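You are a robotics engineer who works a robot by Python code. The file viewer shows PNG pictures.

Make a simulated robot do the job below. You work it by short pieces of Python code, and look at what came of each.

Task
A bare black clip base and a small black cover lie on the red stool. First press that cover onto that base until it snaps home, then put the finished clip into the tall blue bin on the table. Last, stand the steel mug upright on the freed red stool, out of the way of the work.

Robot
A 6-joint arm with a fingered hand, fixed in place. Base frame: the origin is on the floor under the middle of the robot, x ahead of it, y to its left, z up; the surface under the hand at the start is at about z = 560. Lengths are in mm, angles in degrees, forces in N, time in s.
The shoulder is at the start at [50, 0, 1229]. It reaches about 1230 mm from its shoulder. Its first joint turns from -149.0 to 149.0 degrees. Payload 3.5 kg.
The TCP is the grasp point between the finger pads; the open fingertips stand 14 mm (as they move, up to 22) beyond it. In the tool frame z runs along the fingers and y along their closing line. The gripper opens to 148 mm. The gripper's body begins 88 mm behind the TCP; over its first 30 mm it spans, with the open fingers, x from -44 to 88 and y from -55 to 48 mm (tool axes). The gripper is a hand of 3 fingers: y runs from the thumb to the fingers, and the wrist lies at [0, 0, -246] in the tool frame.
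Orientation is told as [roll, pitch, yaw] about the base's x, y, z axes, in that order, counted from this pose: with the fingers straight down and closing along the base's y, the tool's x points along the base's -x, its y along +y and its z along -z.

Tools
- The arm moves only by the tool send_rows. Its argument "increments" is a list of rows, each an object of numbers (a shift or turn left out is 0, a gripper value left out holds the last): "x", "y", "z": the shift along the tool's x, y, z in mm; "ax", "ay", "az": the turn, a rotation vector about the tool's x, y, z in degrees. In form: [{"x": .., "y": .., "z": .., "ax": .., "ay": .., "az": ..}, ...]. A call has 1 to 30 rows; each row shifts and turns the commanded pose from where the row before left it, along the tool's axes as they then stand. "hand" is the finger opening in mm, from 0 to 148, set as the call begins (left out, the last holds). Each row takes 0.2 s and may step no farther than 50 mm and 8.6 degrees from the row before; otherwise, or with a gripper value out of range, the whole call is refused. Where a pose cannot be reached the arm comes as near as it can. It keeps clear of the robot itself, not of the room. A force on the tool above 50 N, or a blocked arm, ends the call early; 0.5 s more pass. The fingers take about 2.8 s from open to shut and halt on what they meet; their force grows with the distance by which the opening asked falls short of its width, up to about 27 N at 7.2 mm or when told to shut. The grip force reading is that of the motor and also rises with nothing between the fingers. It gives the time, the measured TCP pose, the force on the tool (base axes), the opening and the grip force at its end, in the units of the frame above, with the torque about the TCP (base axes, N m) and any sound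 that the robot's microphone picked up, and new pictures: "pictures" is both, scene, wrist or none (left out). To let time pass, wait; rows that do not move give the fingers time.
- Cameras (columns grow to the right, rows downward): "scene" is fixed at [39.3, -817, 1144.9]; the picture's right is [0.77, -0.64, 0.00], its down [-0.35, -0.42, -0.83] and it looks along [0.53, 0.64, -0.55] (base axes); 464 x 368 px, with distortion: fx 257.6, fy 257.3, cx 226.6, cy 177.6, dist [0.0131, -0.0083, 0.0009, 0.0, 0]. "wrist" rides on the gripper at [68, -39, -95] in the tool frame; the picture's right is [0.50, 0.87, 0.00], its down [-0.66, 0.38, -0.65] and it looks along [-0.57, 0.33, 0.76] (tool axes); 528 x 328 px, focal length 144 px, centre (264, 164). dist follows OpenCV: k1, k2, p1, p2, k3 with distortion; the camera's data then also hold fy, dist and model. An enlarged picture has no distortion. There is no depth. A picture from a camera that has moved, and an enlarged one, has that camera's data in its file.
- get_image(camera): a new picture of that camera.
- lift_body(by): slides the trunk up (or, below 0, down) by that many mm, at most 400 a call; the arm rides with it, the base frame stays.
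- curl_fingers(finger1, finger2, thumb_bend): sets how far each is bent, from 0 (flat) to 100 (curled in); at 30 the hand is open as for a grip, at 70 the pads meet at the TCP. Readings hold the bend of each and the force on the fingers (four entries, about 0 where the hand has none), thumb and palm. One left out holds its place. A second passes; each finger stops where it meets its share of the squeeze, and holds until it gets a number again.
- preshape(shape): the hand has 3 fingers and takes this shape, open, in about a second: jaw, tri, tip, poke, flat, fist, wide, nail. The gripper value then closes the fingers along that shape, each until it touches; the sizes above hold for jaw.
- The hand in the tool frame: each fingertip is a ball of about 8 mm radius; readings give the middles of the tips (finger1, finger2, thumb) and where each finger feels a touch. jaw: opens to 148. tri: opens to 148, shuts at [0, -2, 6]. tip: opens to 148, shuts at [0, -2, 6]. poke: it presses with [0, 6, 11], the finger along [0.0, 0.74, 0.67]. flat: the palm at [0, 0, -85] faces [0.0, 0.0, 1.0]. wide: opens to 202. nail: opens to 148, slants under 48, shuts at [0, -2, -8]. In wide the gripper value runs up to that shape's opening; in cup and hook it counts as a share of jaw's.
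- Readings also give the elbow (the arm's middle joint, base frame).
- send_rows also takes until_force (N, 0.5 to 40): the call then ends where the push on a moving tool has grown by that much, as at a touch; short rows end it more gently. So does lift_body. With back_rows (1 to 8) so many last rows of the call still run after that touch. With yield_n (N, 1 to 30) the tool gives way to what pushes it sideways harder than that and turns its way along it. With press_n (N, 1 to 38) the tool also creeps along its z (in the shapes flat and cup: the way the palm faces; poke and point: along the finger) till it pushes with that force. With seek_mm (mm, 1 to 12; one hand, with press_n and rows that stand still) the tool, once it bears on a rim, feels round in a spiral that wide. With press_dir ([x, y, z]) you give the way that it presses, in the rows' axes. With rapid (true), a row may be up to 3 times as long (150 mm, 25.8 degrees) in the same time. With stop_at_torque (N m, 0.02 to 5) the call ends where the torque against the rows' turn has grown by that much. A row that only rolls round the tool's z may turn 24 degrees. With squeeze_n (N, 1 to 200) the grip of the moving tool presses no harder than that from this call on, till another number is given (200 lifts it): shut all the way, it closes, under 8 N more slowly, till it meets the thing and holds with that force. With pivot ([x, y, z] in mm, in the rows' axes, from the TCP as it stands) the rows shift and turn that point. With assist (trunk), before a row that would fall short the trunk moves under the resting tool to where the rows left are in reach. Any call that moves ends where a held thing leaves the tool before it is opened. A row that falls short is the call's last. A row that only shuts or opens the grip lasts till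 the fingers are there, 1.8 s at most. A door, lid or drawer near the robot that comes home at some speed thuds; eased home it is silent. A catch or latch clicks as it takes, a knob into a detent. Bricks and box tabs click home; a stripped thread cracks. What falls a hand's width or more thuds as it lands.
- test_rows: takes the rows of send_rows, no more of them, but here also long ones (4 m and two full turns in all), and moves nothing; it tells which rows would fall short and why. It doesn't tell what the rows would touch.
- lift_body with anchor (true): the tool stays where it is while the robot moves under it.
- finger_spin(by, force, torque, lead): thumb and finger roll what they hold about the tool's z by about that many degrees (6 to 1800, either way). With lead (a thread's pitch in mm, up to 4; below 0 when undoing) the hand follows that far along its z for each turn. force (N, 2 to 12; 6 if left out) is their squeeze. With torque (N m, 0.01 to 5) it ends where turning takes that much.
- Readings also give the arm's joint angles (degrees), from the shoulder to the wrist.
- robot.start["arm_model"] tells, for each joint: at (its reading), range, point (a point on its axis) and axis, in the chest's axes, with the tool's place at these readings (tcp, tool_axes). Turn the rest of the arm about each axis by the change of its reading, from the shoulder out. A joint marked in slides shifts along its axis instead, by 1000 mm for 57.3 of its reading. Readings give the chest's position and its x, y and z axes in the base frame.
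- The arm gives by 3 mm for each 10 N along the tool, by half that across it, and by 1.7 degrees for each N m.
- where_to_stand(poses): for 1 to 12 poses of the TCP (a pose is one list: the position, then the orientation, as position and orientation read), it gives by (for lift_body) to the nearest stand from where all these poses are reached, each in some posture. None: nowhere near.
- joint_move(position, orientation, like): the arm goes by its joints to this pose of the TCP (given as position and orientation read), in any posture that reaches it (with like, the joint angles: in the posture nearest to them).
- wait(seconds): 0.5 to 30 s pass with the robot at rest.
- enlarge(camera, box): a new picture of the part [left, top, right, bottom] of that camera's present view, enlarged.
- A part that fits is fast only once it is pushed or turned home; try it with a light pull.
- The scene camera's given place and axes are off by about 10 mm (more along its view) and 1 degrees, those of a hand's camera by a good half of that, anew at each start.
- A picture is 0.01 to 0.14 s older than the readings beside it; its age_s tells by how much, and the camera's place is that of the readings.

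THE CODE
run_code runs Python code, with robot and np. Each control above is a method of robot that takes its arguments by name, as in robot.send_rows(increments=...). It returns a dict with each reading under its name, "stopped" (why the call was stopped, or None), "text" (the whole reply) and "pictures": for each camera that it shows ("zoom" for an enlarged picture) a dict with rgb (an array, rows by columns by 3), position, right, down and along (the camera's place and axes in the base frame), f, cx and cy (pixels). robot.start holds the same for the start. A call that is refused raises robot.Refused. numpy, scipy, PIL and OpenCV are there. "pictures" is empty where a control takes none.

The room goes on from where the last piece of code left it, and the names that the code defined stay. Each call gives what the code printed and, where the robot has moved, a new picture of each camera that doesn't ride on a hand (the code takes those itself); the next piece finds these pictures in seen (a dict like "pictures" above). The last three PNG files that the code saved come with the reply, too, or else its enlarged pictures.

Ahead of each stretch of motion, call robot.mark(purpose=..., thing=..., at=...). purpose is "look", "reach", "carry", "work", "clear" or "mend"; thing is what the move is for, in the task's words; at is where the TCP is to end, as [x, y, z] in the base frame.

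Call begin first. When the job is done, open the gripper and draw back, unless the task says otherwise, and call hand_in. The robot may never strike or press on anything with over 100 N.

Request:
begin()

```text
The code runs in /workdir/runs/start0.
t: 0.0
position: [637.0, 13.7, 983.7]
orientation: [-0.1, 0.0, 0.0]
force: [0.3, 0.3, 0.8]
wrist_torque: [-0.03, -0.06, 0.0]
finger_gap: 147.8
grip_force: 0.0
shape: jaw
bend: [30.0, 30.0, 30.0]
finger forces: [0.0, 0.0, 0.1, 0.0, 0.0, 0.0]
fingertips: [[70.9, 41.5, 6.3], [-71.0, 41.1, 5.4], [-0.3, -81.9, 5.9]]
joint angles: [-1.5, 0.0, 2.9, 5.5, -0.1, -90.0, -88.5]
elbow: [537.2, 12.0, 1228.0]
trunk travel left (down, up): [-744.0, 226.0]
chest position: [-0.3, -0.2, 1229.8]
chest axes: [[1.0, 0.0, 0.0], [0.0, 1.0, -0.0001], [0.0, 0.0001, 1.0]]
at 0 s; pictures: scene
```

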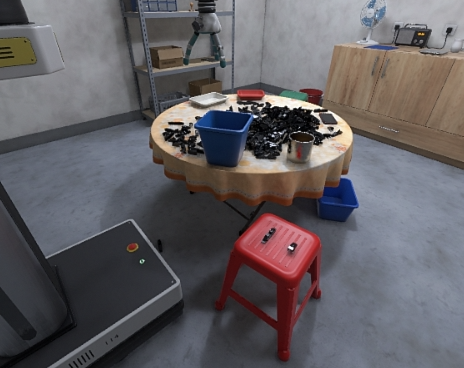

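```python
print(robot.start.keys())
print(robot.start['arm_model'])
for k,v in robot.start['pictures'].items():
    print(k,{a:b for a,b in v.items() if a!='rgb'})
from PIL import Image
z=robot.enlarge(camera='scene',box=[230,205,330,285])
print(z['text'])
Image.fromarray(z['pictures']['zoom']['rgb']).save('z1.png')
z2=robot.enlarge(camera='scene',box=[180,85,340,195])
Image.fromarray(z2['pictures']['zoom']['rgb']).save('z2.png')
w=robot.get_image(camera='wrist')
Image.fromarray(w['pictures']['wrist']['rgb']).save('w.png')
print({a:b for a,b in w['pictures']['wrist'].items() if a!='rgb'})
print({a:b for a,b in z['pictures']['zoom'].items() if a!='rgb'},z['pictures']['zoom']['rgb'].shape)
```

```text
dict_keys(['stopped', 'text', 't', 'position', 'orientation', 'force', 'wrist_torque', 'finger_gap', 'grip_force', 'shape', 'bend', 'finger forces', 'fingertips', 'joint angles', 'elbow', 'trunk travel left (down, up)', 'chest position', 'chest axes', 'pictures', 'arm_model'])
{'at': [-1.45, 0.0, 2.92, 5.52, -0.06, -89.95, -88.5], 'range': [[-147.0, 147.0], [0.0, 0.0], [0.0, 16.0], [0.0, 16.0], [-164.0, 164.0], [-115.0, 115.0], [-172.0, 172.0]], 'point': [[50.0, -0.1, -109.9], [50.0, -0.1, 0.1], [420.8, 9.3, 0.1], [537.2, 12.3, 0.1], [537.2, 12.3, 0.1], [637.2, 14.8, 0.1], [637.2, 14.8, -64.9]], 'axis': [[0.0, 0.0001, -1.0], [0.0, 0.0, 0.0], [0.9997, 0.0253, 0.0], [0.9997, 0.0253, 0.0], [0.9997, 0.0253, 0.0], [0.0253, -0.9997, 0.0009], [0.0009, -0.0009, -1.0]], 'slides': [False, False, True, True, False, False, False], 'tcp': [637.4, 14.6, -245.6], 'tool_axes': [[-1.0, 0.0008, -0.0009], [0.0008, 1.0, -0.0009], [0.0009, -0.0009, -1.0]]}
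scene {'position': array([  39.3, -817. , 1144.9]), 'right': array([ 0.7674, -0.6412,  0.    ]), 'down': array([-0.3547, -0.4245, -0.833 ]), 'along': array([ 0.5341,  0.6393, -0.5532]), 'f': 257.6, 'cx': 226.6, 'cy': 177.6, 'fy': 257.3, 'dist': array([ 0.0131, -0.0083,  0.0009,  0.    ,  0.    ]), 'model': 'radial', 'age_s': 0.124}
wrist {'position': array([ 570.3,  -22.6, 1077. ]), 'right': array([-0.4982,  0.867 , -0.002 ]), 'down': array([0.6553, 0.3781, 0.6539]), 'along': array([ 0.5677,  0.3245, -0.7566]), 'f': 143.6, 'cx': 264.0, 'cy': 164.0, 'age_s': 0.109}
4.65 times; it has an f, cx and cy of its own
{'position': array([ 570.3,  -22.6, 1077. ]), 'right': array([-0.4982,  0.867 , -0.002 ]), 'down': array([0.6553, 0.3781, 0.6539]), 'along': array([ 0.5677,  0.3245, -0.7566]), 'f': 143.6, 'cx': 264.0, 'cy': 164.0, 'age_s': 0.109}
{'position': array([  39.3, -817. , 1144.9]), 'right': array([ 0.7674, -0.6412,  0.    ]), 'down': array([-0.3547, -0.4245, -0.833 ]), 'along': array([ 0.5341,  0.6393, -0.5532]), 'f': 1198.3, 'cx': -16.0, 'cy': -126.2, 'age_s': 0.124} (374, 464, 3)
at 0 s; pictures: z1.png, z2.png, w.png
```

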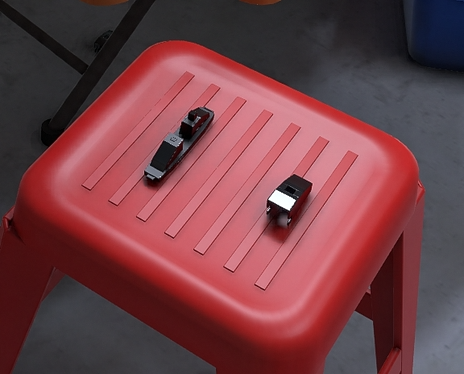

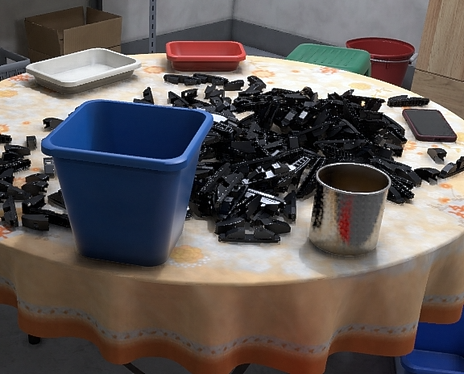

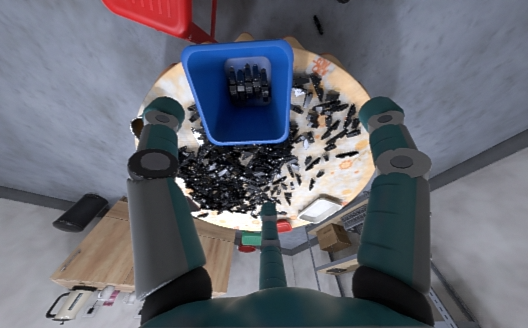

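```python
def zoom(cam,box,name,scale=2):
    z=robot.enlarge(camera=cam,box=box)['pictures']['zoom']
    im=Image.fromarray(z['rgb'])
    if scale!=1: im=im.resize((int(im.width*scale),int(im.height*scale)),Image.LANCZOS)
    im.save(name)
    return z
zb=zoom('scene',[252,220,286,250],'z1.png')
zc=zoom('scene',[278,236,306,260],'z2.png')
zw=zoom('wrist',[215,50,285,115],'w.png')
for z in (zb,zc,zw): print(z['f'],z['cx'],z['cy'],z['rgb'].shape)
```

```text
3217.9 -297.1 -529.6 (374, 464, 3)
3994.6 -779.9 -903.0 (374, 464, 3)
724.6 334.6 575.3 (328, 528, 3)
at 0 s; pictures: z1.png, z2.png, w.png
```

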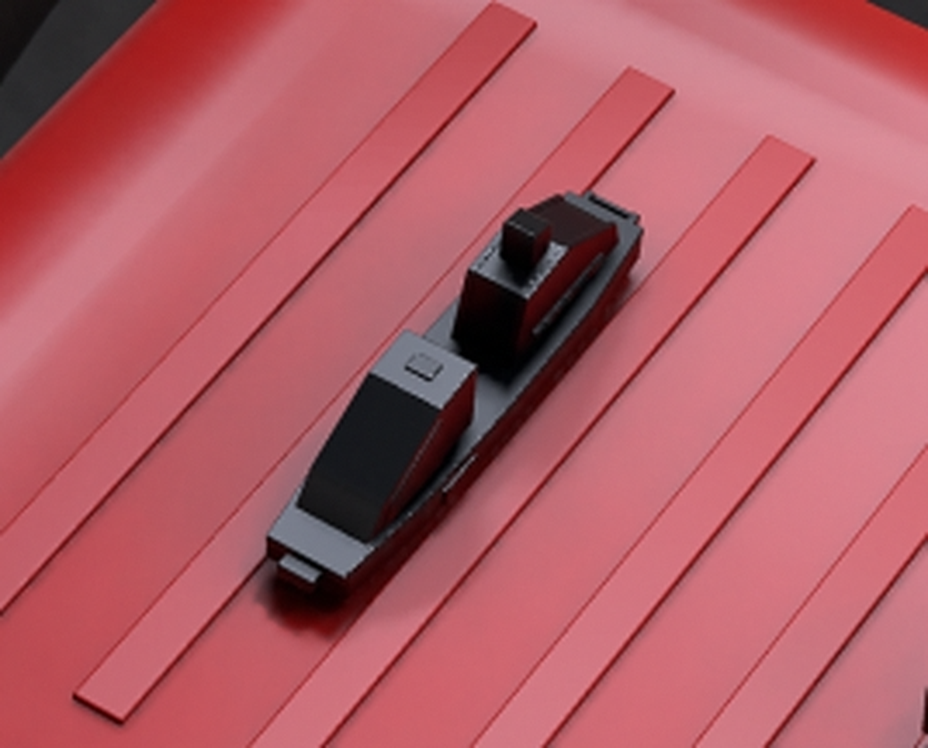

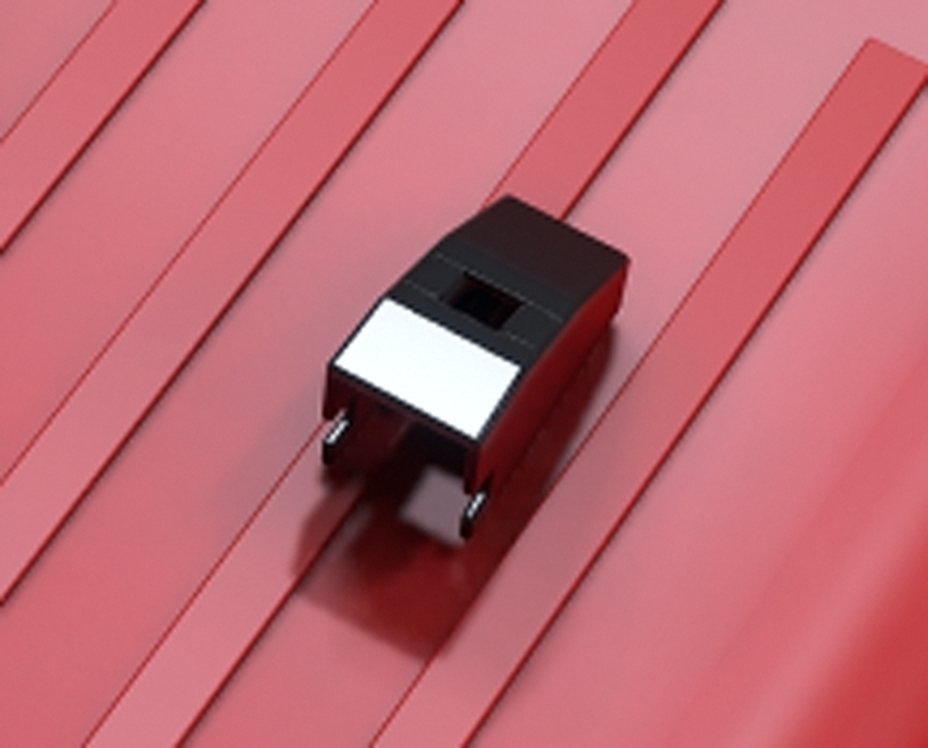

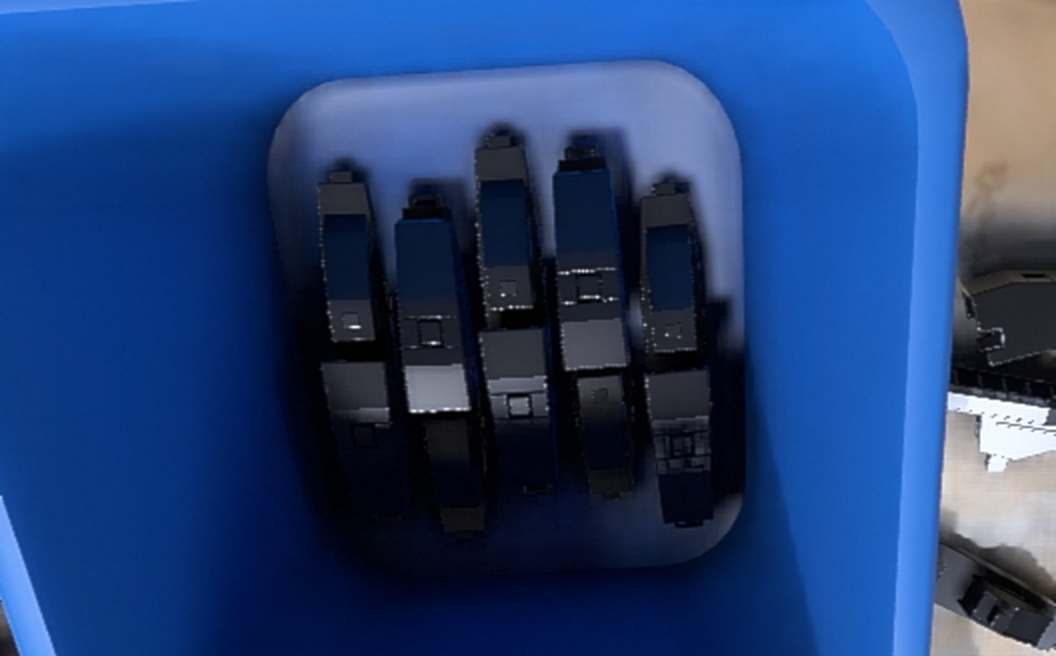

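```python
zs=zoom('wrist',[95,0,225,60],'z1.png')
zs2=zoom('scene',[225,205,330,290],'z2.png')
zm=zoom('scene',[280,122,324,168],'w.png')
for z in (zs,zs2,zm): print(z['f'],z['cx'],z['cy'],z['rgb'].shape)
```

```text
583.2 686.4 666.1 (328, 528, 3)
1135.8 8.0 -120.7 (374, 464, 3)
2094.8 -380.5 452.1 (374, 464, 3)
at 0 s; pictures: z1.png, z2.png, w.png
```

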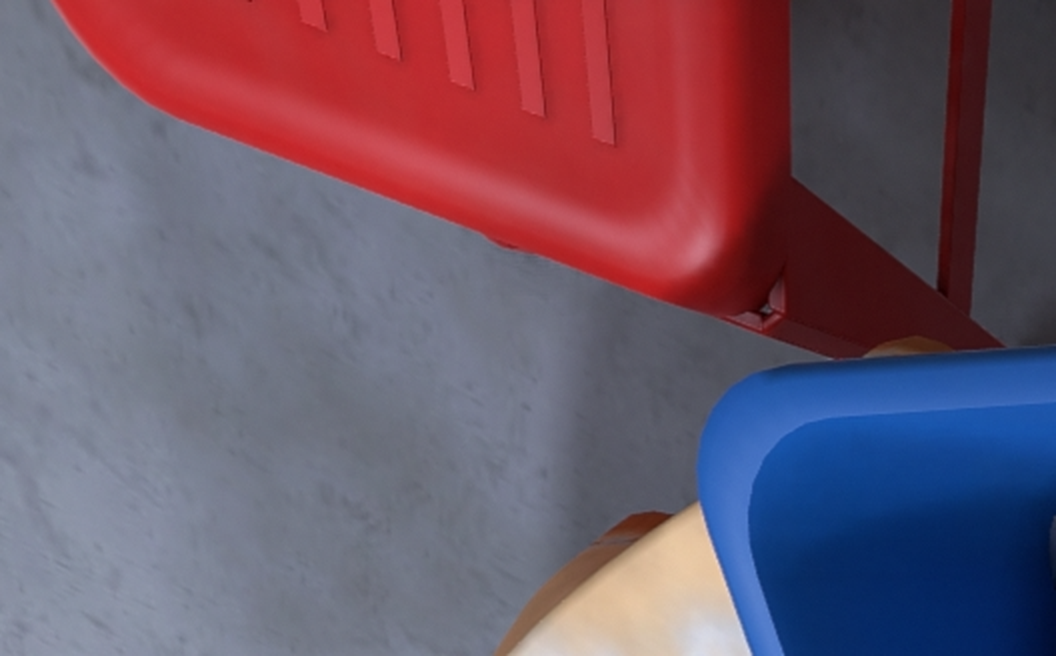

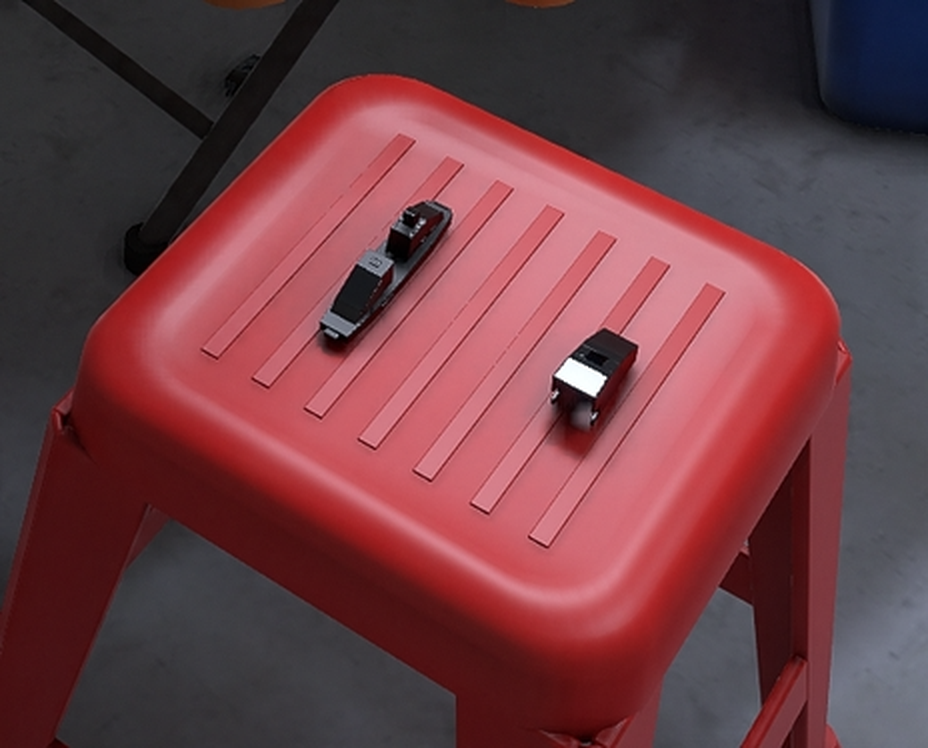

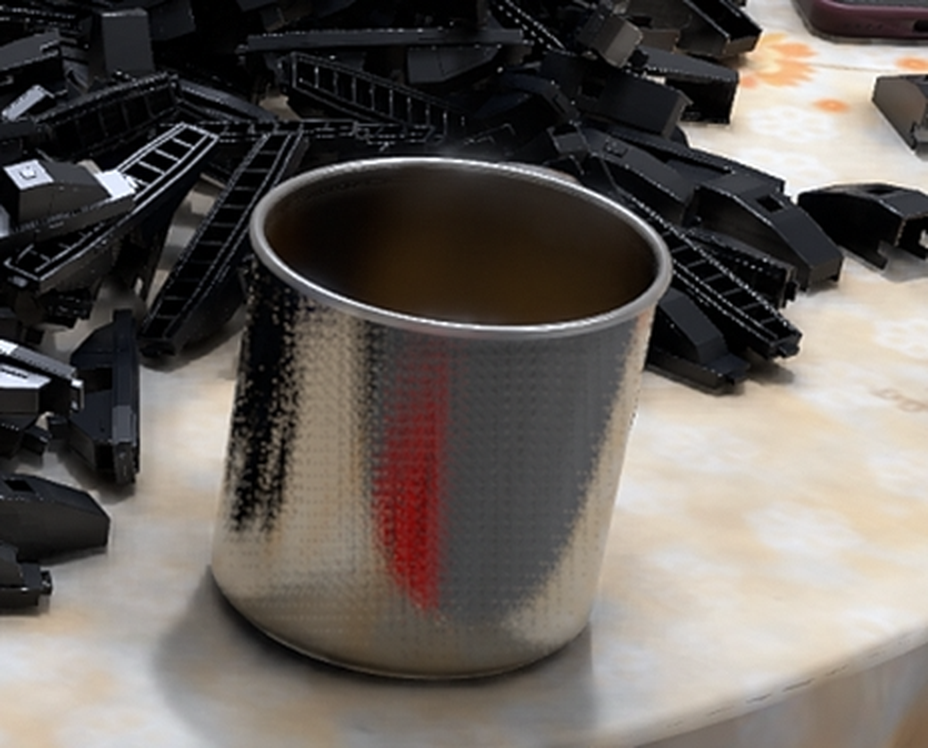

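```python
def ray(c,u,v,s=2):
    u=(u+0.5)/s-0.5; v=(v+0.5)/s-0.5
    d=np.array(c['along'])+np.array(c['right'])*(u-c['cx'])/c['f']+np.array(c['down'])*(v-c['cy'])/c['f']
    return np.array(c['position'],float),d/np.linalg.norm(d)
def tri(*rays):
    A=np.zeros((3,3));b=np.zeros(3)
    for p,d in rays:
        M=np.eye(3)-np.outer(d,d);A+=M;b+=M@p
    x=np.linalg.solve(A,b)
    return x,[float(np.linalg.norm(np.cross(x-p,d))) for p,d in rays]
def onz(c,u,v,z,s=2):
    p,d=ray(c,u,v,s); return p+d*(z-p[2])/d[2]
def proj(c,P,s=2):
    d=np.array(P)-c['position']
    zz=d@c['along']
    return ((d@c['right']/zz*c['f']+c['cx']+0.5)*s-0.5,(d@c['down']/zz*c['f']+c['cy']+0.5)*s-0.5)
np.set_printoptions(precision=1,suppress=True)
W=[(604,143),(534,115),(462,87),(389,59),(315,29)]
S=[(407,137),(454,160),(505,184),(555,209),(607,234),(661,260),(715,287)]
for w,s in zip(W,S):
    print(tri(ray(zs,*w),ray(zs2,*s)))
```

```text
(array([ 682.5, -325.2,  405.1]), [5.412327179299088, 5.412327179298918])
(array([ 687.6, -350.2,  405.6]), [5.037561000120871, 5.037561000120945])
(array([ 693.3, -375.7,  405.7]), [5.078163506151769, 5.078163506151695])
(array([ 698.8, -400.7,  405.6]), [4.6315390334574715, 4.631539033457277])
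(array([ 704. , -425.8,  405.8]), [4.643733984612889, 4.643733984612867])
at 0 s; pictures: none, as the robot has not moved
```

```python
Z=405
N=[(211,356),(261,385),(313,415),(368,446),(423,478),(480,512),(539,545)]
for s,n in zip(S,N): print(onz(zs2,*s,Z),onz(zs2,*n,Z))
print('base')
for nm,p,h in [('near L',(267,540),8),('near R',(345,578),8),('far L',(583,192),8),('far R',(642,225),8),('post',(527,218),30),('sq',(423,367),24),('hump1 tl',(407,332),24),('tr',(477,366),24),('bl',(370,372),24),('br',(440,408),24)]:
    print(nm,onz(zb,*p,Z+h))
print('cover')
for nm,p,h in [('far L',(508,195),10),('far R',(628,256),10),('white bl',(331,364),20),('white br',(480,440),20),('hole',(483,300),25),('prong L',(328,462),2),('prong R',(466,536),2)]:
    print(nm,onz(zc,*p,Z+h))
print('mug')
for nm,p,h in [('bot front',(410,678),560),('rim L',(250,225),660),('rim R',(672,270),660)]:
    print(nm,onz(zm,*p,h))
zmw=zoom('wrist',[110,95,190,160],'w.png')
zbin=zoom('wrist',[160,25,320,160],'z1.png')
zbin2=zoom('scene',[185,100,265,175],'z2.png')
```

```text
[ 688.5 -326.7  405. ] [ 524.8 -363.9  405. ]
[ 693.7 -351.1  405. ] [ 529.9 -388.5  405. ]
[ 699.6 -376.6  405. ] [ 535.1 -413.3  405. ]
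[ 704.6 -401.6  405. ] [ 540.7 -438.6  405. ]
[ 710.1 -426.5  405. ] [ 545.8 -463.5  405. ]
[ 715.7 -451.7  405. ] [ 550.6 -488.9  405. ]
[ 720.6 -476.7  405. ] [ 556.3 -513.7  405. ]
base
near L [ 567.5 -385.5  413. ]
near R [ 571.  -398.1  413. ]
far L [ 659.  -367.1  413. ]
far R [ 660.6 -378.   413. ]
post [ 629.6 -378.8  435. ]
sq [ 599.  -386.2  429. ]
hump1 tl [ 602.5 -379.7  429. ]
tr [ 605.4 -391.3  429. ]
bl [ 592.1 -381.7  429. ]
br [ 594.8 -393.5  429. ]
cover
far L [ 656.2 -465.3  415. ]
far R [ 659.5 -480.4  415. ]
white bl [ 611.4 -473.1  425. ]
white br [ 615.6 -491.2  425. ]
hole [ 628.4 -480.7  430. ]
prong L [ 613.7 -473.7  407. ]
prong R [ 617.4 -490.9  407. ]
mug
bot front [ 923.  -260.9  560. ]
rim L [ 940.2 -175.   660. ]
rim R [1004.8 -267.   660. ]
at 0 s; pictures: w.png, z1.png, z2.png
```

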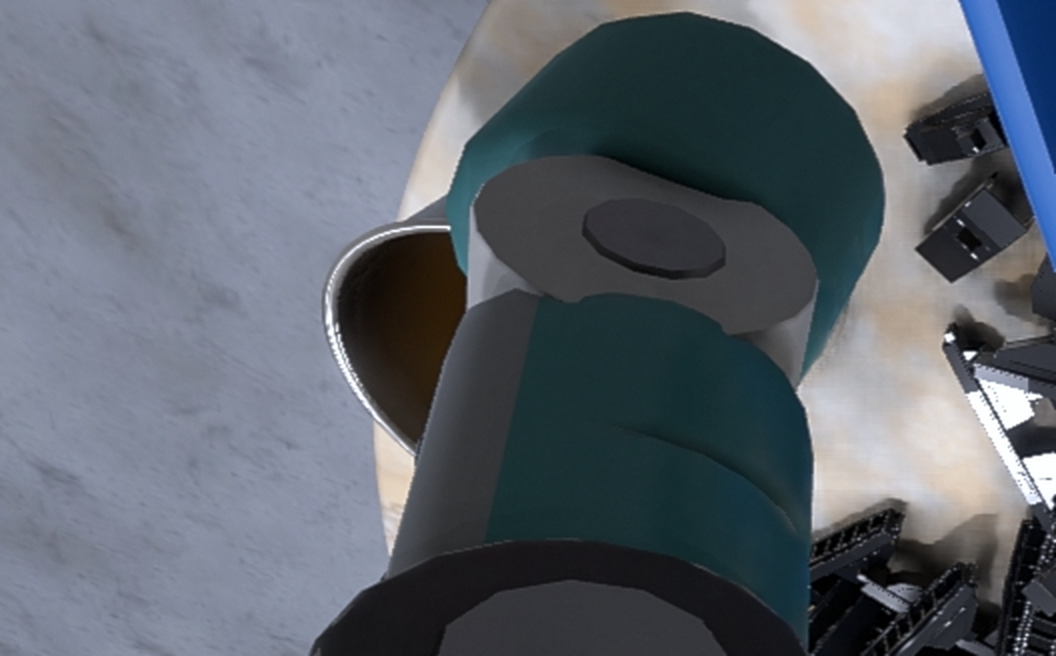

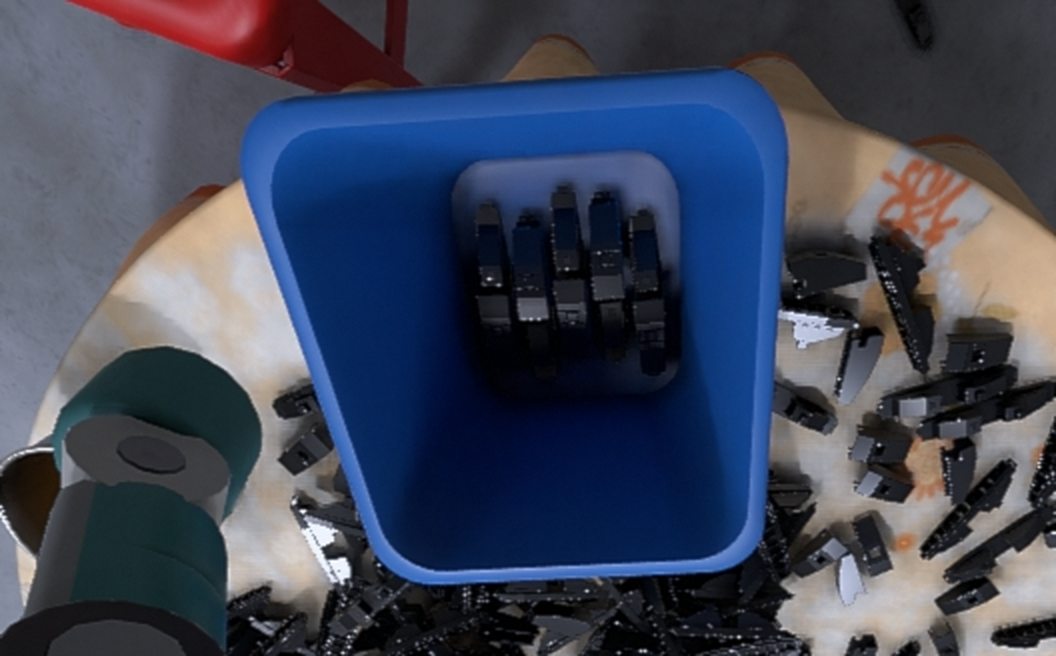

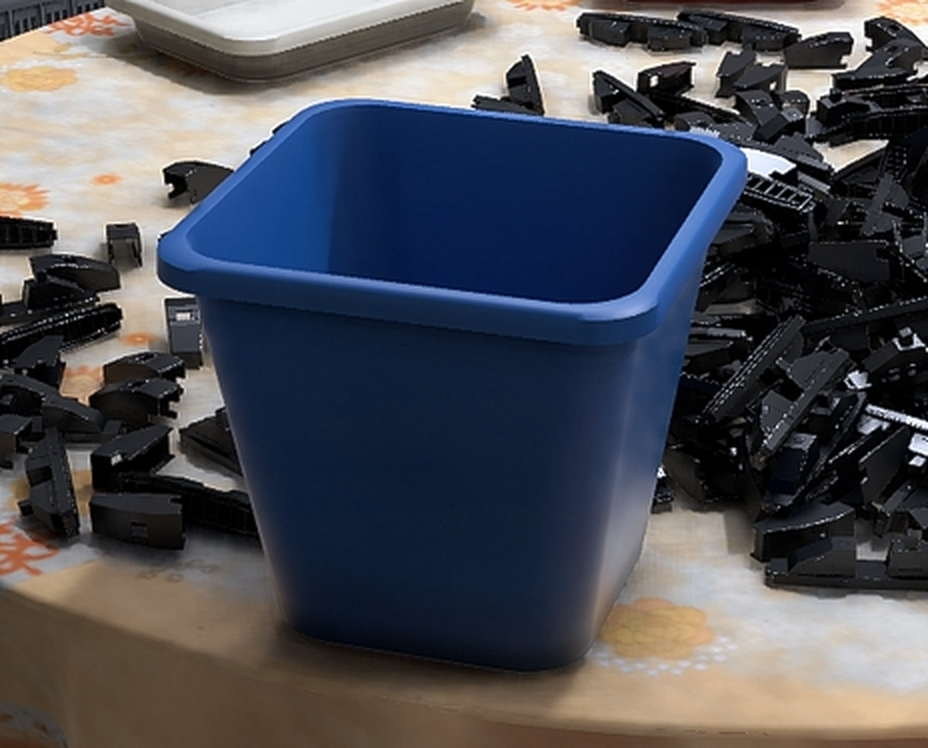

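```python
from scipy.spatial.transform import Rotation as Rot
R0=np.diag([-1.,1,-1])
def Rof(o): return Rot.from_euler('xyz',o,degrees=True).as_matrix()@R0
cur=robot.start
def rows_to(p0,o0,p1,o1,n):
    Ra,Rb=Rof(o0),Rof(o1)
    rv=Rot.from_matrix(Ra.T@Rb).as_rotvec()/n
    rows=[];R=Ra.copy();dp=(np.array(p1,float)-np.array(p0,float))/n
    for i in range(n):
        d=R.T@dp
        a=np.degrees(rv)
        rows.append(dict(x=d[0],y=d[1],z=d[2],ax=a[0],ay=a[1],az=a[2]))
        R=R@Rot.from_rotvec(rv).as_matrix()
    return [{k:float(v) for k,v in r.items()} for r in rows]
print(robot.test_rows(increments=rows_to(cur['position'],cur['orientation'],[635,-470,983],[0,0,12],12))['text'])
print(robot.test_rows(increments=[{'z':10}]*20)['text'])
print(robot.test_rows(increments=[{'z':-10}]*20)['text'])
print(robot.where_to_stand(poses=[[635,-478,420,0,0,12]])['text'])
print(robot.where_to_stand(poses=[[635,-478,420,0,0,12],[635,-478,470,0,0,12]])['text'])
print(robot.where_to_stand(poses=[[635,-478,420,0,0,12],[635,-478,520,0,0,12]])['text'])
print(robot.where_to_stand(poses=[[970,-220,620,0,0,12]])['text'])
```

```text
every row is in reach
fingertips at the last pose, as now bent (base frame): [[557.0, -444.0, 976.0], [696.0, -414.0, 977.0], [652.0, -549.0, 976.0]]
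would fall short: row 1, 2, 3, 4, 5, 6, 7, 8, 9, 10, 11, 12, 13, 14, 15, 16, 17, 18, 19, 20 (row 1: the arm can't take that pose from this posture; short by 10.0 mm and 0.0 degrees; the last pose is in reach with the trunk moved by -200.0 mm; with assist the robot looks for a place from which the rows are in reach)
fingertips at the last pose, as now bent (base frame): [[567.0, 55.0, 778.0], [709.0, 55.0, 778.0], [638.0, -68.0, 778.0]]
would fall short: row 1, 2, 3, 4, 5, 6, 7, 8, 9, 10, 11, 12, 13, 14, 15, 16, 17, 18, 19, 20 (row 1: the arm can't take that pose from this posture; short by 10.0 mm and 0.0 degrees; the last pose is in reach with the trunk moved by 200.0 mm; with assist the robot looks for a place from which the rows are in reach)
fingertips at the last pose, as now bent (base frame): [[566.0, 56.0, 1178.0], [708.0, 56.0, 1178.0], [637.0, -67.0, 1178.0]]
by: None
by: None
by: None
by: None
at 0 s; pictures: scene
```

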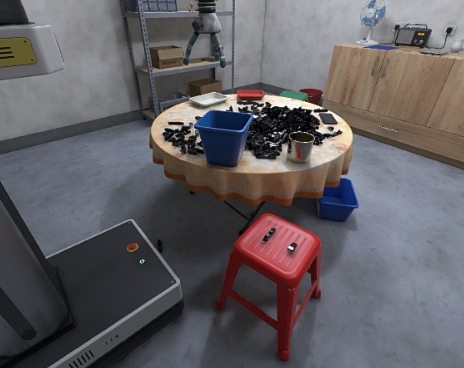

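```python
for z in (983.7,933.7,883.7,783.7,583.7,483.7,433.7,423.7):
    print(z,robot.where_to_stand(poses=[[635,-478,z,0,0,12]])['text'])
for dz in (1,2,3,5,20,40):
    print(dz,robot.test_rows(increments=[{'z':dz}])['text'])
print(robot.test_rows(increments=rows_to(cur['position'],cur['orientation'],[635,-478,420],[0,0,12],1))['text'])
print(robot.test_rows(increments=rows_to(cur['position'],cur['orientation'],[635,-478,420],[0,0,-168],1))['text'])
print(robot.test_rows(increments=rows_to(cur['position'],cur['orientation'],[970,-220,620],[0,0,12],1))['text'])
print([m for m in dir(robot) if not m.startswith('_')])
```

```text
983.7 by: 0.0
933.7 by: None
883.7 by: -100.0
783.7 by: -200.0
583.7 by: -400.0
483.7 by: -500.0
433.7 by: None
423.7 by: None
1 every row is in reach
fingertips at the last pose, as now bent (base frame): [[566.0, 56.0, 977.0], [708.0, 56.0, 977.0], [637.0, -67.0, 977.0]]
2 every row is in reach
fingertips at the last pose, as now bent (base frame): [[566.0, 56.0, 976.0], [708.0, 56.0, 976.0], [637.0, -67.0, 976.0]]
3 every row is in reach
fingertips at the last pose, as now bent (base frame): [[566.0, 56.0, 975.0], [708.0, 56.0, 975.0], [637.0, -67.0, 975.0]]
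5 would fall short: row 1 (row 1: the arm can't take that pose from this posture; short by 5.0 mm and 0.0 degrees; no clear posture reaches the last pose from here; with assist the robot looks for a place from which the rows are in reach)
fingertips at the last pose, as now bent (base frame): [[566.0, 56.0, 973.0], [708.0, 56.0, 973.0], [637.0, -67.0, 973.0]]
20 would fall short: row 1 (row 1: the arm can't take that pose from this posture; short by 20.0 mm and 0.0 degrees; no clear posture reaches the last pose from here; with assist the robot looks for a place from which the rows are in reach)
fingertips at the last pose, as now bent (base frame): [[566.0, 56.0, 958.0], [708.0, 56.0, 958.0], [637.0, -67.0, 958.0]]
40 would fall short: row 1 (row 1: the arm can't take that pose from this posture; short by 39.0 mm and 0.0 degrees; no clear posture reaches the last pose from here; with assist the robot looks for a place from which the rows are in reach)
fingertips at the last pose, as now bent (base frame): [[566.0, 56.0, 938.0], [708.0, 56.0, 938.0], [637.0, -67.0, 938.0]]
would fall short: row 1 (row 1: the arm can't take that pose from this posture; short by 747.0 mm and 12.0 degrees; no clear posture reaches the last pose from here; with assist the robot looks for a place from which the rows are in reach)
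fingertips at the last pose, as now bent (base frame): [[558.0, -451.0, 414.0], [697.0, -422.0, 414.0], [653.0, -557.0, 414.0]]
would fall short: row 1 (row 1: the arm can't take that pose from this posture; short by 747.0 mm and 168.0 degrees; no clear posture reaches the last pose from here; with assist the robot looks for a place from which the rows are in reach)
fingertips at the last pose, as now bent (base frame): [[713.0, -502.0, 414.0], [575.0, -531.0, 413.0], [619.0, -396.0, 414.0]]
would fall short: row 1 (row 1: the arm can't take that pose from this posture; short by 544.0 mm and 12.0 degrees; no clear posture reaches the last pose from here; with assist the robot looks for a place from which the rows are in reach)
fingertips at the last pose, as now bent (base frame): [[893.0, -194.0, 614.0], [1032.0, -164.0, 614.0], [988.0, -299.0, 614.0]]
['Refused', 'start']
at 0 s; pictures: scene
```

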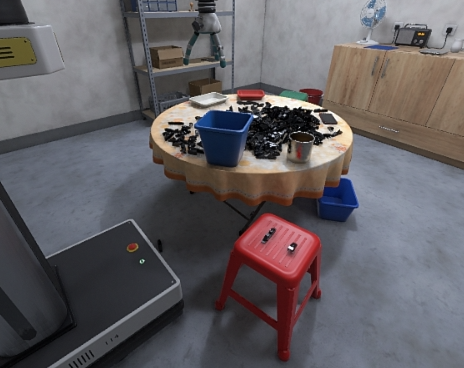

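```python
log=[]
def show(r):
    global cur
    cur=r; log.append(r); print(r['text'])
def path_rows(p0,o0,pts,oris):
    rows=[];R=Rof(o0);p=np.array(p0,float)
    for q,o in zip(pts,oris):
        q=np.array(q,float);Rn=Rof(o)
        d=R.T@(q-p);a=np.degrees(Rot.from_matrix(R.T@Rn).as_rotvec())
        rows.append({k:float(v) for k,v in zip(['x','y','z','ax','ay','az'],list(d)+list(a))})
        p=q;R=Rn
    return rows
def ease(n):
    t=np.arange(1,n+1)/n
    return 0.5*t+0.5*(0.5-0.5*np.cos(np.pi*t))
def line(p1,o1,n,p0=None,o0=None):
    p0=np.array(cur['position'] if p0 is None else p0,float);o0=np.array(cur['orientation'] if o0 is None else o0,float)
    s=ease(n)
    return [p0+(np.array(p1)-p0)*t for t in s],[o0+(np.array(o1)-o0)*t for t in s]
pts,oris=line([632,-476,983.7],[0,0,12],14)
pts[-2][2]-=6; pts[-1][2]-=20
rows=path_rows(cur['position'],cur['orientation'],pts,oris)
robot.mark(purpose='reach',thing='small black cover',at=[632,-476,420])
show(robot.send_rows(increments=rows,hand=70))
```

```text
t: 1.3
position: [636.9, -75.9, 983.5]
orientation: [0.1, 0.1, 2.3]
force: [-0.6, -0.5, 0.2]
wrist_torque: [0.0, -0.02, 0.0]
finger_gap: 93.4
grip_force: 0.0
shape: jaw
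bend: [48.0, 48.0, 42.0]
finger forces: [0.0, 0.0, 0.1, 0.0, 0.0, 0.1]
fingertips: [[42.7, 25.1, 5.8], [-42.7, 25.6, 5.6], [0.3, -56.2, 6.5]]
joint angles: [7.6, 0.0, 3.1, 5.6, 0.2, -90.0, -99.8]
elbow: [540.1, -64.3, 1226.4]
out of reach, approached as far as the arm can: row 4 (row 4: the arm can't take that pose from this posture; short by 24.0 mm and 1.0 degrees)
joints allow a turn about the tool's z of: [270.0, -70.0]
trunk travel left (down, up): [-744.0, 226.0]
chest position: [-0.3, -0.4, 1229.8]
chest axes: [[1.0, 0.0, 0.0], [0.0, 1.0, 0.0001], [0.0, -0.0001, 1.0]]
at 1 s; pictures: scene
```

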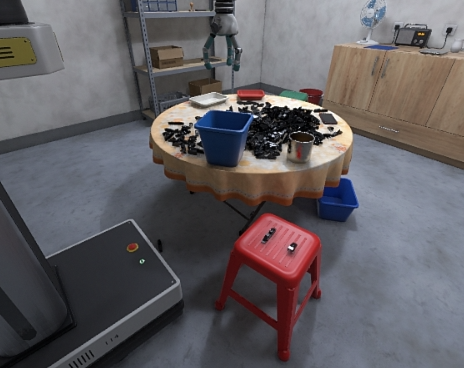

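```python
print(rows[:5])
for n in (10,12,16,24):
    for zt in (983.5,982.5):
        pts,oris=line([632,-476,zt],[0,0,12],n)
        rr=path_rows(cur['position'],cur['orientation'],pts,oris)
        print(n,zt,robot.test_rows(increments=rr)['text'])
w1=robot.get_image(camera='wrist')['pictures']['wrist']
Image.fromarray(w1['rgb']).resize((1056,656),Image.LANCZOS).save('w.png')
```

```text
[{'x': 0.20991153834415854, 'y': -20.558704752688236, 'z': 0.03588174522200451, 'ax': -0.004198203718864024, 'ay': -0.0008608179719078717, 'az': -0.5037869567017524}, {'x': 0.5043991641090431, 'y': -26.54027555191153, 'z': 0.044376876358665315, 'ax': -0.005420346463796122, 'ay': -0.0010568186638155266, 'az': -0.6504477031166523}, {'x': 0.9735345883836247, 'y': -32.06153504553914, 'z': 0.05057558716052171, 'ax': -0.006549760492249803, 'ay': -0.0011949257114944945, 'az': -0.785982676983166}, {'x': 1.6247255897915942, 'y': -36.840339340551196, 'z': 0.05390245472089507, 'ax': -0.007529814517311173, 'ay': -0.0012627072783336273, 'az': -0.9035955887805159}, {'x': 2.4344296738719082, 'y': -40.631028787408745, 'z': 0.05410889862935888, 'ax': -0.008311370251302736, 'ay': -0.0012558934413737278, 'az': -0.9973888269709625}]
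10 983.5 would fall short: row 2, 4, 6, 8, 9, 10 (row 2: the arm can't take that pose from this posture; short by 12.0 mm and 0.0 degrees; no clear posture reaches the last pose from here; with assist the robot looks for a place from which the rows are in reach)
fingertips at the last pose, as now bent (base frame): [[589.0, -464.0, 982.0], [663.0, -448.0, 982.0], [640.0, -524.0, 982.0]]
10 982.5 would fall short: row 2, 6, 8, 9, 10 (row 2: the arm can't take that pose from this posture; short by 12.0 mm and 0.0 degrees; no clear posture reaches the last pose from here; with assist the robot looks for a place from which the rows are in reach)
fingertips at the last pose, as now bent (base frame): [[589.0, -464.0, 981.0], [663.0, -448.0, 981.0], [640.0, -524.0, 981.0]]
12 983.5 would fall short: row 4 (row 4: the arm can't take that pose from this posture; short by 13.0 mm and 0.0 degrees; no clear posture reaches the last pose from here; with assist the robot looks for a place from which the rows are in reach)
fingertips at the last pose, as now bent (base frame): [[589.0, -464.0, 982.0], [664.0, -448.0, 982.0], [641.0, -524.0, 982.0]]
12 982.5 would fall short: row 4 (row 4: the arm can't take that pose from this posture; short by 13.0 mm and 0.0 degrees; no clear posture reaches the last pose from here; with assist the robot looks for a place from which the rows are in reach)
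fingertips at the last pose, as now bent (base frame): [[589.0, -464.0, 981.0], [664.0, -448.0, 981.0], [641.0, -524.0, 981.0]]
16 983.5 would fall short: row 4, 14 (row 4: the arm can't take that pose from this posture; short by 13.0 mm and 0.0 degrees; no clear posture reaches the last pose from here; with assist the robot looks for a place from which the rows are in reach)
fingertips at the last pose, as now bent (base frame): [[589.0, -464.0, 982.0], [663.0, -448.0, 982.0], [640.0, -524.0, 982.0]]
16 982.5 would fall short: row 4, 16 (row 4: the arm can't take that pose from this posture; short by 13.0 mm and 0.0 degrees; no clear posture reaches the last pose from here; with assist the robot looks for a place from which the rows are in reach)
fingertips at the last pose, as now bent (base frame): [[589.0, -464.0, 981.0], [663.0, -448.0, 981.0], [640.0, -524.0, 981.0]]
24 983.5 would fall short: row 4, 14 (row 4: the arm can't take that pose from this posture; short by 8.0 mm and 0.0 degrees; no clear posture reaches the last pose from here; with assist the robot looks for a place from which the rows are in reach)
fingertips at the last pose, as now bent (base frame): [[589.0, -464.0, 982.0], [663.0, -448.0, 982.0], [641.0, -524.0, 982.0]]
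24 982.5 would fall short: row 4, 14 (row 4: the arm can't take that pose from this posture; short by 8.0 mm and 0.0 degrees; no clear posture reaches the last pose from here; with assist the robot looks for a place from which the rows are in reach)
fingertips at the last pose, as now bent (base frame): [[589.0, -464.0, 982.0], [663.0, -448.0, 982.0], [641.0, -524.0, 982.0]]
at 2 s; pictures: scene, w.png
```

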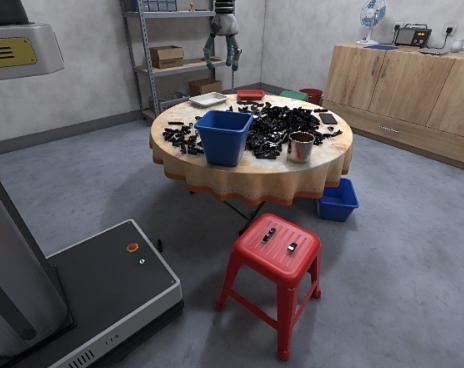

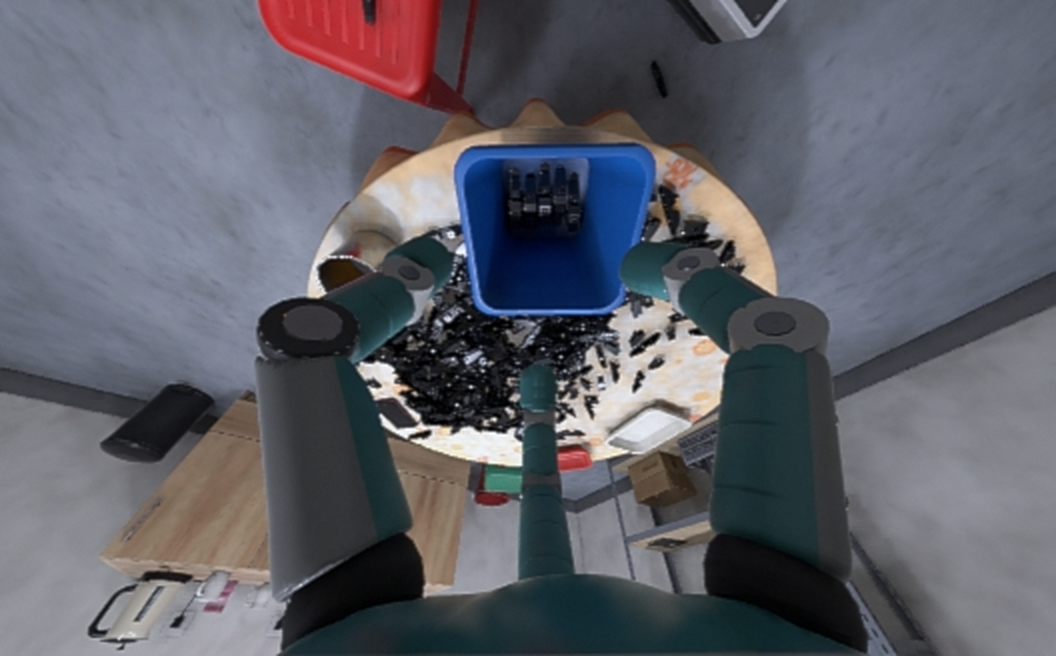

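```python
def planar_rows(p0,yaw0,pts,yaws,dz=0.0):
    rows=[];p=np.array(p0[:2],float);y=yaw0
    for q,yn in zip(pts,yaws):
        q=np.array(q[:2],float)
        d=Rof([0,0,y]).T@np.append(q-p,0)
        rows.append(dict(x=float(d[0]),y=float(d[1]),z=float(dz/len(pts)),az=float(-(yn-y))))
        p=q;y=yn
    return rows
for n in (10,11,12,14,16):
  for dz in (-1,0,1):
    pts,oris=line([632,-476,983.5],[0,0,12],n)
    rr=planar_rows(cur['position'],cur['orientation'][2],pts,[o[2] for o in oris],dz)
    print(n,dz,robot.test_rows(increments=rr)['text'][:130].replace('\n',' | '))
for n in (9,10,12,16):
    print(n,robot.test_rows(increments=rows_to(cur['position'],cur['orientation'],[632,-476,983.5],[0,0,12],n))['text'][:130])
zm1=zoom('wrist',[150,105,215,160],'w.png')
```

```text
10 -1 would fall short: row 2, 4, 6, 7, 8, 9, 10 (row 2: the arm can't take that pose from this posture; short by 12.0 mm and 0.0 degree
10 0 would fall short: row 2, 6, 8, 9, 10 (row 2: the arm can't take that pose from this posture; short by 12.0 mm and 0.0 degrees; no 
10 1 would fall short: row 10 (row 10: the arm can't take that pose from this posture; short by 12.0 mm and 0.0 degrees; no clear postu
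11 -1 would fall short: row 2 (row 2: the arm can't take that pose from this posture; short by 11.0 mm and 0.0 degrees; no clear posture
11 0 would fall short: row 4 (row 4: the arm can't take that pose from this posture; short by 11.0 mm and 0.0 degrees; no clear posture
11 1 every row is in reach | fingertips at the last pose, as now bent (base frame): [[589.0, -464.0, 980.0], [663.0, -448.0, 980.0], [641
12 -1 would fall short: row 2 (row 2: the arm can't take that pose from this posture; short by 9.0 mm and 0.0 degrees; no clear posture 
12 0 would fall short: row 4 (row 4: the arm can't take that pose from this posture; short by 13.0 mm and 0.0 degrees; no clear posture
12 1 every row is in reach | fingertips at the last pose, as now bent (base frame): [[589.0, -464.0, 980.0], [664.0, -448.0, 980.0], [641
14 -1 would fall short: row 2, 13 (row 2: the arm can't take that pose from this posture; short by 11.0 mm and 0.0 degrees; no clear pos
14 0 would fall short: row 4, 14 (row 4: the arm can't take that pose from this posture; short by 11.0 mm and 0.0 degrees; no clear pos
14 1 would fall short: row 13 (row 13: the arm can't take that pose from this posture; short by 22.0 mm and 1.0 degrees; no clear postu
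16 -1 would fall short: row 2, 13 (row 2: the arm can't take that pose from this posture; short by 10.0 mm and 0.0 degrees; no clear pos
16 0 would fall short: row 4, 14 (row 4: the arm can't take that pose from this posture; short by 13.0 mm and 0.0 degrees; no clear pos
16 1 would fall short: row 13 (row 13: the arm can't take that pose from this posture; short by 25.0 mm and 1.0 degrees; no clear postu
9 would fall short: row 2 (row 2: the arm can't take that pose from this posture; short by 34.0 mm and 1.0 degrees; no clear posture
10 would fall short: row 2 (row 2: the arm can't take that pose from this posture; short by 21.0 mm and 0.0 degrees; no clear posture
12 would fall short: row 2 (row 2: the arm can't take that pose from this posture; short by 23.0 mm and 1.0 degrees; no clear posture
16 would fall short: row 4, 14 (row 4: the arm can't take that pose from this posture; short by 13.0 mm and 0.0 degrees; no clear pos
at 2 s; pictures: scene, w.png
```

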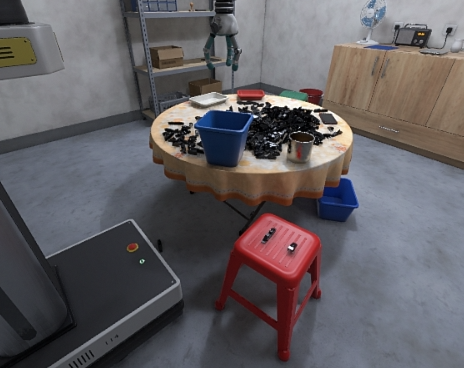

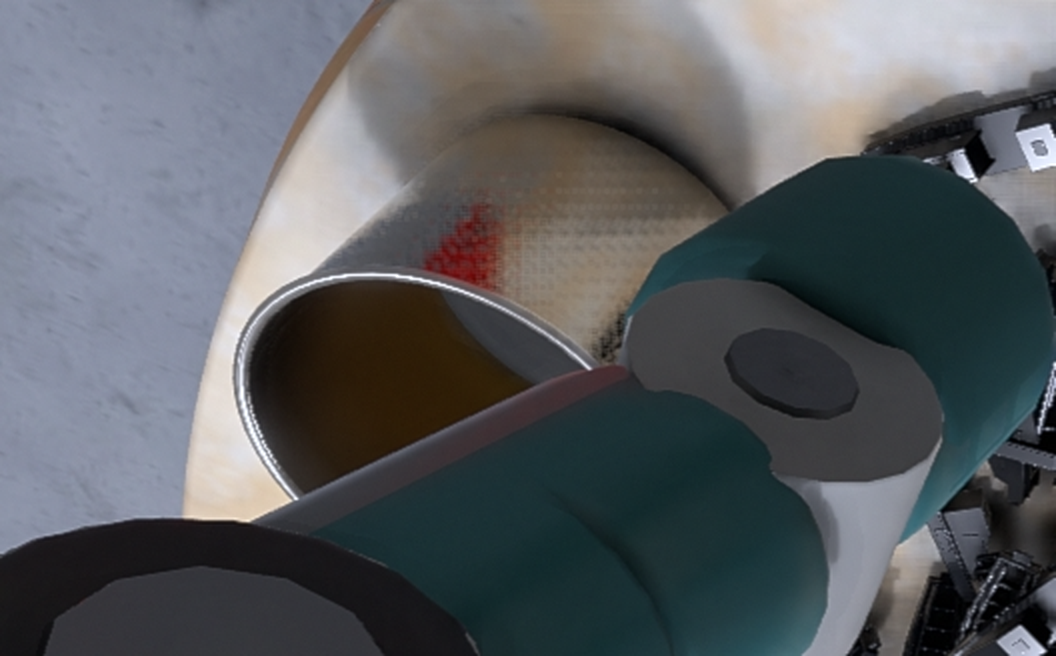

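```python
def ok(rr): return robot.test_rows(increments=rr)['text'].startswith('every row')
for n in (11,12,13):
    pts,oris=line([632,-476,983.5],[0,0,12],n)
    res=''
    for dz in np.arange(-0.5,3.6,0.25):
        rr=planar_rows(cur['position'],cur['orientation'][2],pts,[o[2] for o in oris],dz)
        res+=' %.2f'%dz if ok(rr) else ' -'
    print(n,res)
print(robot.test_rows(increments=rr).keys())
```

```text
11  - - - - - 0.75 1.00 1.25 1.50 1.75 2.00 2.25 2.50 2.75 3.00 3.25 3.50
12  - - - - - 0.75 1.00 1.25 1.50 1.75 2.00 2.25 2.50 2.75 3.00 3.25 3.50
13  - - - - - - - - - - 2.00 2.25 2.50 2.75 3.00 3.25 3.50
dict_keys(['stopped', 'text', 'every row is in reach', 'fingertips at the last pose, as now bent (base frame)', 'pictures'])
at 2 s; pictures: scene
```

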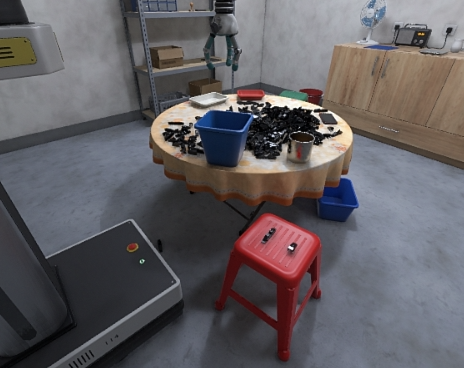

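```python
pts,oris=line([632,-476,983.5],[0,0,12],12)
rr=planar_rows(cur['position'],cur['orientation'][2],pts,[o[2] for o in oris],2.0)
show(robot.send_rows(increments=rr,hand=70))
w2=robot.get_image(camera='wrist')['pictures']['wrist']
Image.fromarray(w2['rgb']).resize((1056,656),Image.LANCZOS).save('w.png')
```

```text
t: 2.9
position: [635.3, -192.0, 985.0]
orientation: [-0.1, -0.3, 5.1]
force: [-0.3, 0.1, -0.2]
wrist_torque: [-0.02, 0.0, 0.01]
finger_gap: 69.6
grip_force: 0.0
shape: jaw
bend: [51.0, 51.0, 51.0]
finger forces: [0.0, 0.0, 0.1, 0.0, 0.0, 0.1]
fingertips: [[36.8, 21.4, 6.3], [-37.1, 21.7, 6.0], [-0.2, -43.1, 5.9]]
joint angles: [18.2, 0.0, 3.8, 6.3, 0.2, -89.8, -113.3]
elbow: [539.4, -158.5, 1230.5]
out of reach, approached as far as the arm can: row 5 (row 5: the arm can't take that pose from this posture; short by 42.0 mm and 1.0 degrees)
joints allow a turn about the tool's z of: [280.0, -60.0]
trunk travel left (down, up): [-744.0, 226.0]
chest position: [-0.3, -0.0, 1229.8]
chest axes: [[1.0, 0.0, 0.0], [0.0, 1.0, -0.0002], [0.0, 0.0002, 1.0]]
at 3 s; pictures: scene, w.png
```

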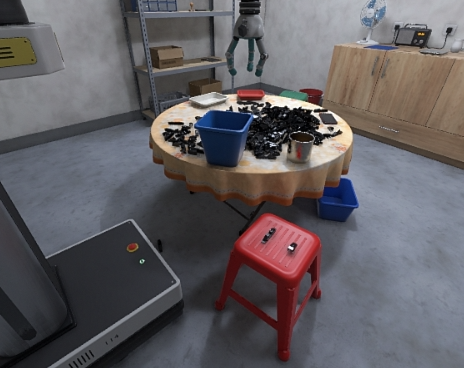

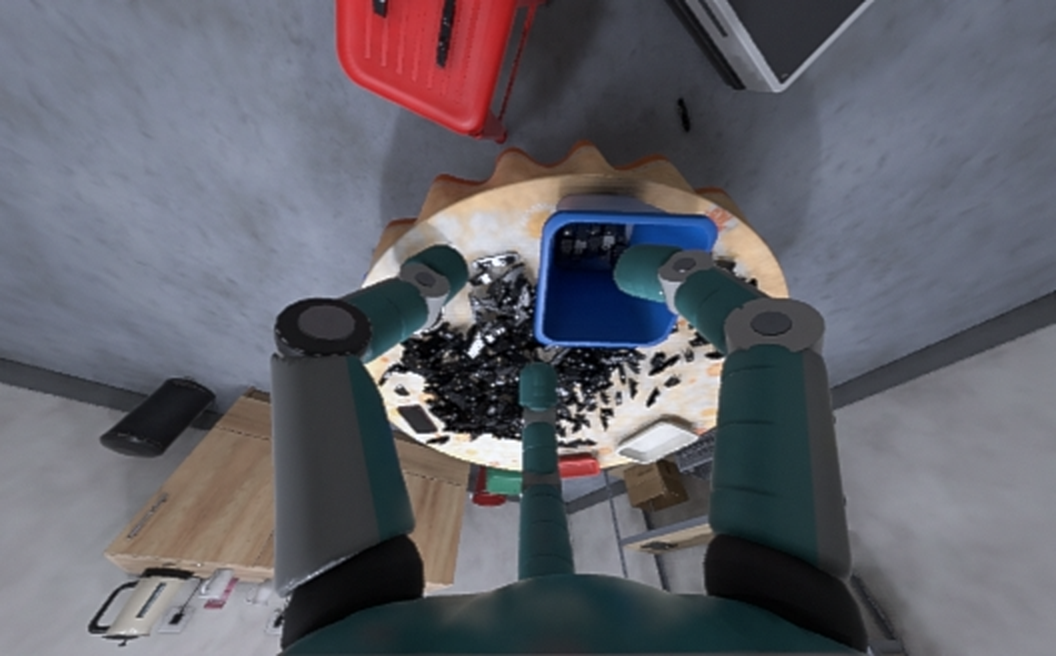

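```python
def jpred(p,yaw):
    dx,dy=p[0]-50,p[1]
    j1=-np.degrees(np.arctan2(dy,dx)); r=np.hypot(dx,dy)
    e=8.44+(r-587.4)*57.3/1000
    return [j1,0,e/2-1.3,e/2+1.3,0,-90,((-90-j1-yaw)+180)%360-180]
for zt in (584,984):
    try:
        r=robot.joint_move(position=[632,-476,zt],orientation=[0,0,12],like=jpred([632,-476],12))
        show(r);break
    except robot.Refused as e:
        print(zt,'refused',e)
w3=robot.get_image(camera='wrist')['pictures']['wrist']
Image.fromarray(w3['rgb']).resize((1056,656),Image.LANCZOS).save('w.png')
```

```text
584 refused it found no way there; nothing moved
t: 4.9
position: [632.0, -477.3, 982.6]
orientation: [0.2, -0.2, 12.0]
force: [0.2, 0.7, 0.6]
wrist_torque: [0.04, -0.01, 0.0]
finger_gap: 69.6
grip_force: 0.1
shape: jaw
bend: [51.0, 51.0, 51.0]
finger forces: [0.0, 0.0, 0.0, 0.0, 0.1, 0.0]
fingertips: [[36.8, 21.4, 6.3], [-37.1, 21.7, 6.0], [-0.2, -43.1, 5.9]]
joint angles: [39.4, 0.0, 7.8, 10.1, 0.2, -90.1, -141.4]
elbow: [555.8, -414.5, 1228.8]
trunk travel left (down, up): [-744.0, 226.0]
chest position: [-0.3, -0.3, 1229.8]
chest axes: [[1.0, 0.0, 0.0], [0.0, 1.0, -0.0001], [0.0, 0.0001, 1.0]]
at 5 s; pictures: scene, w.png
```

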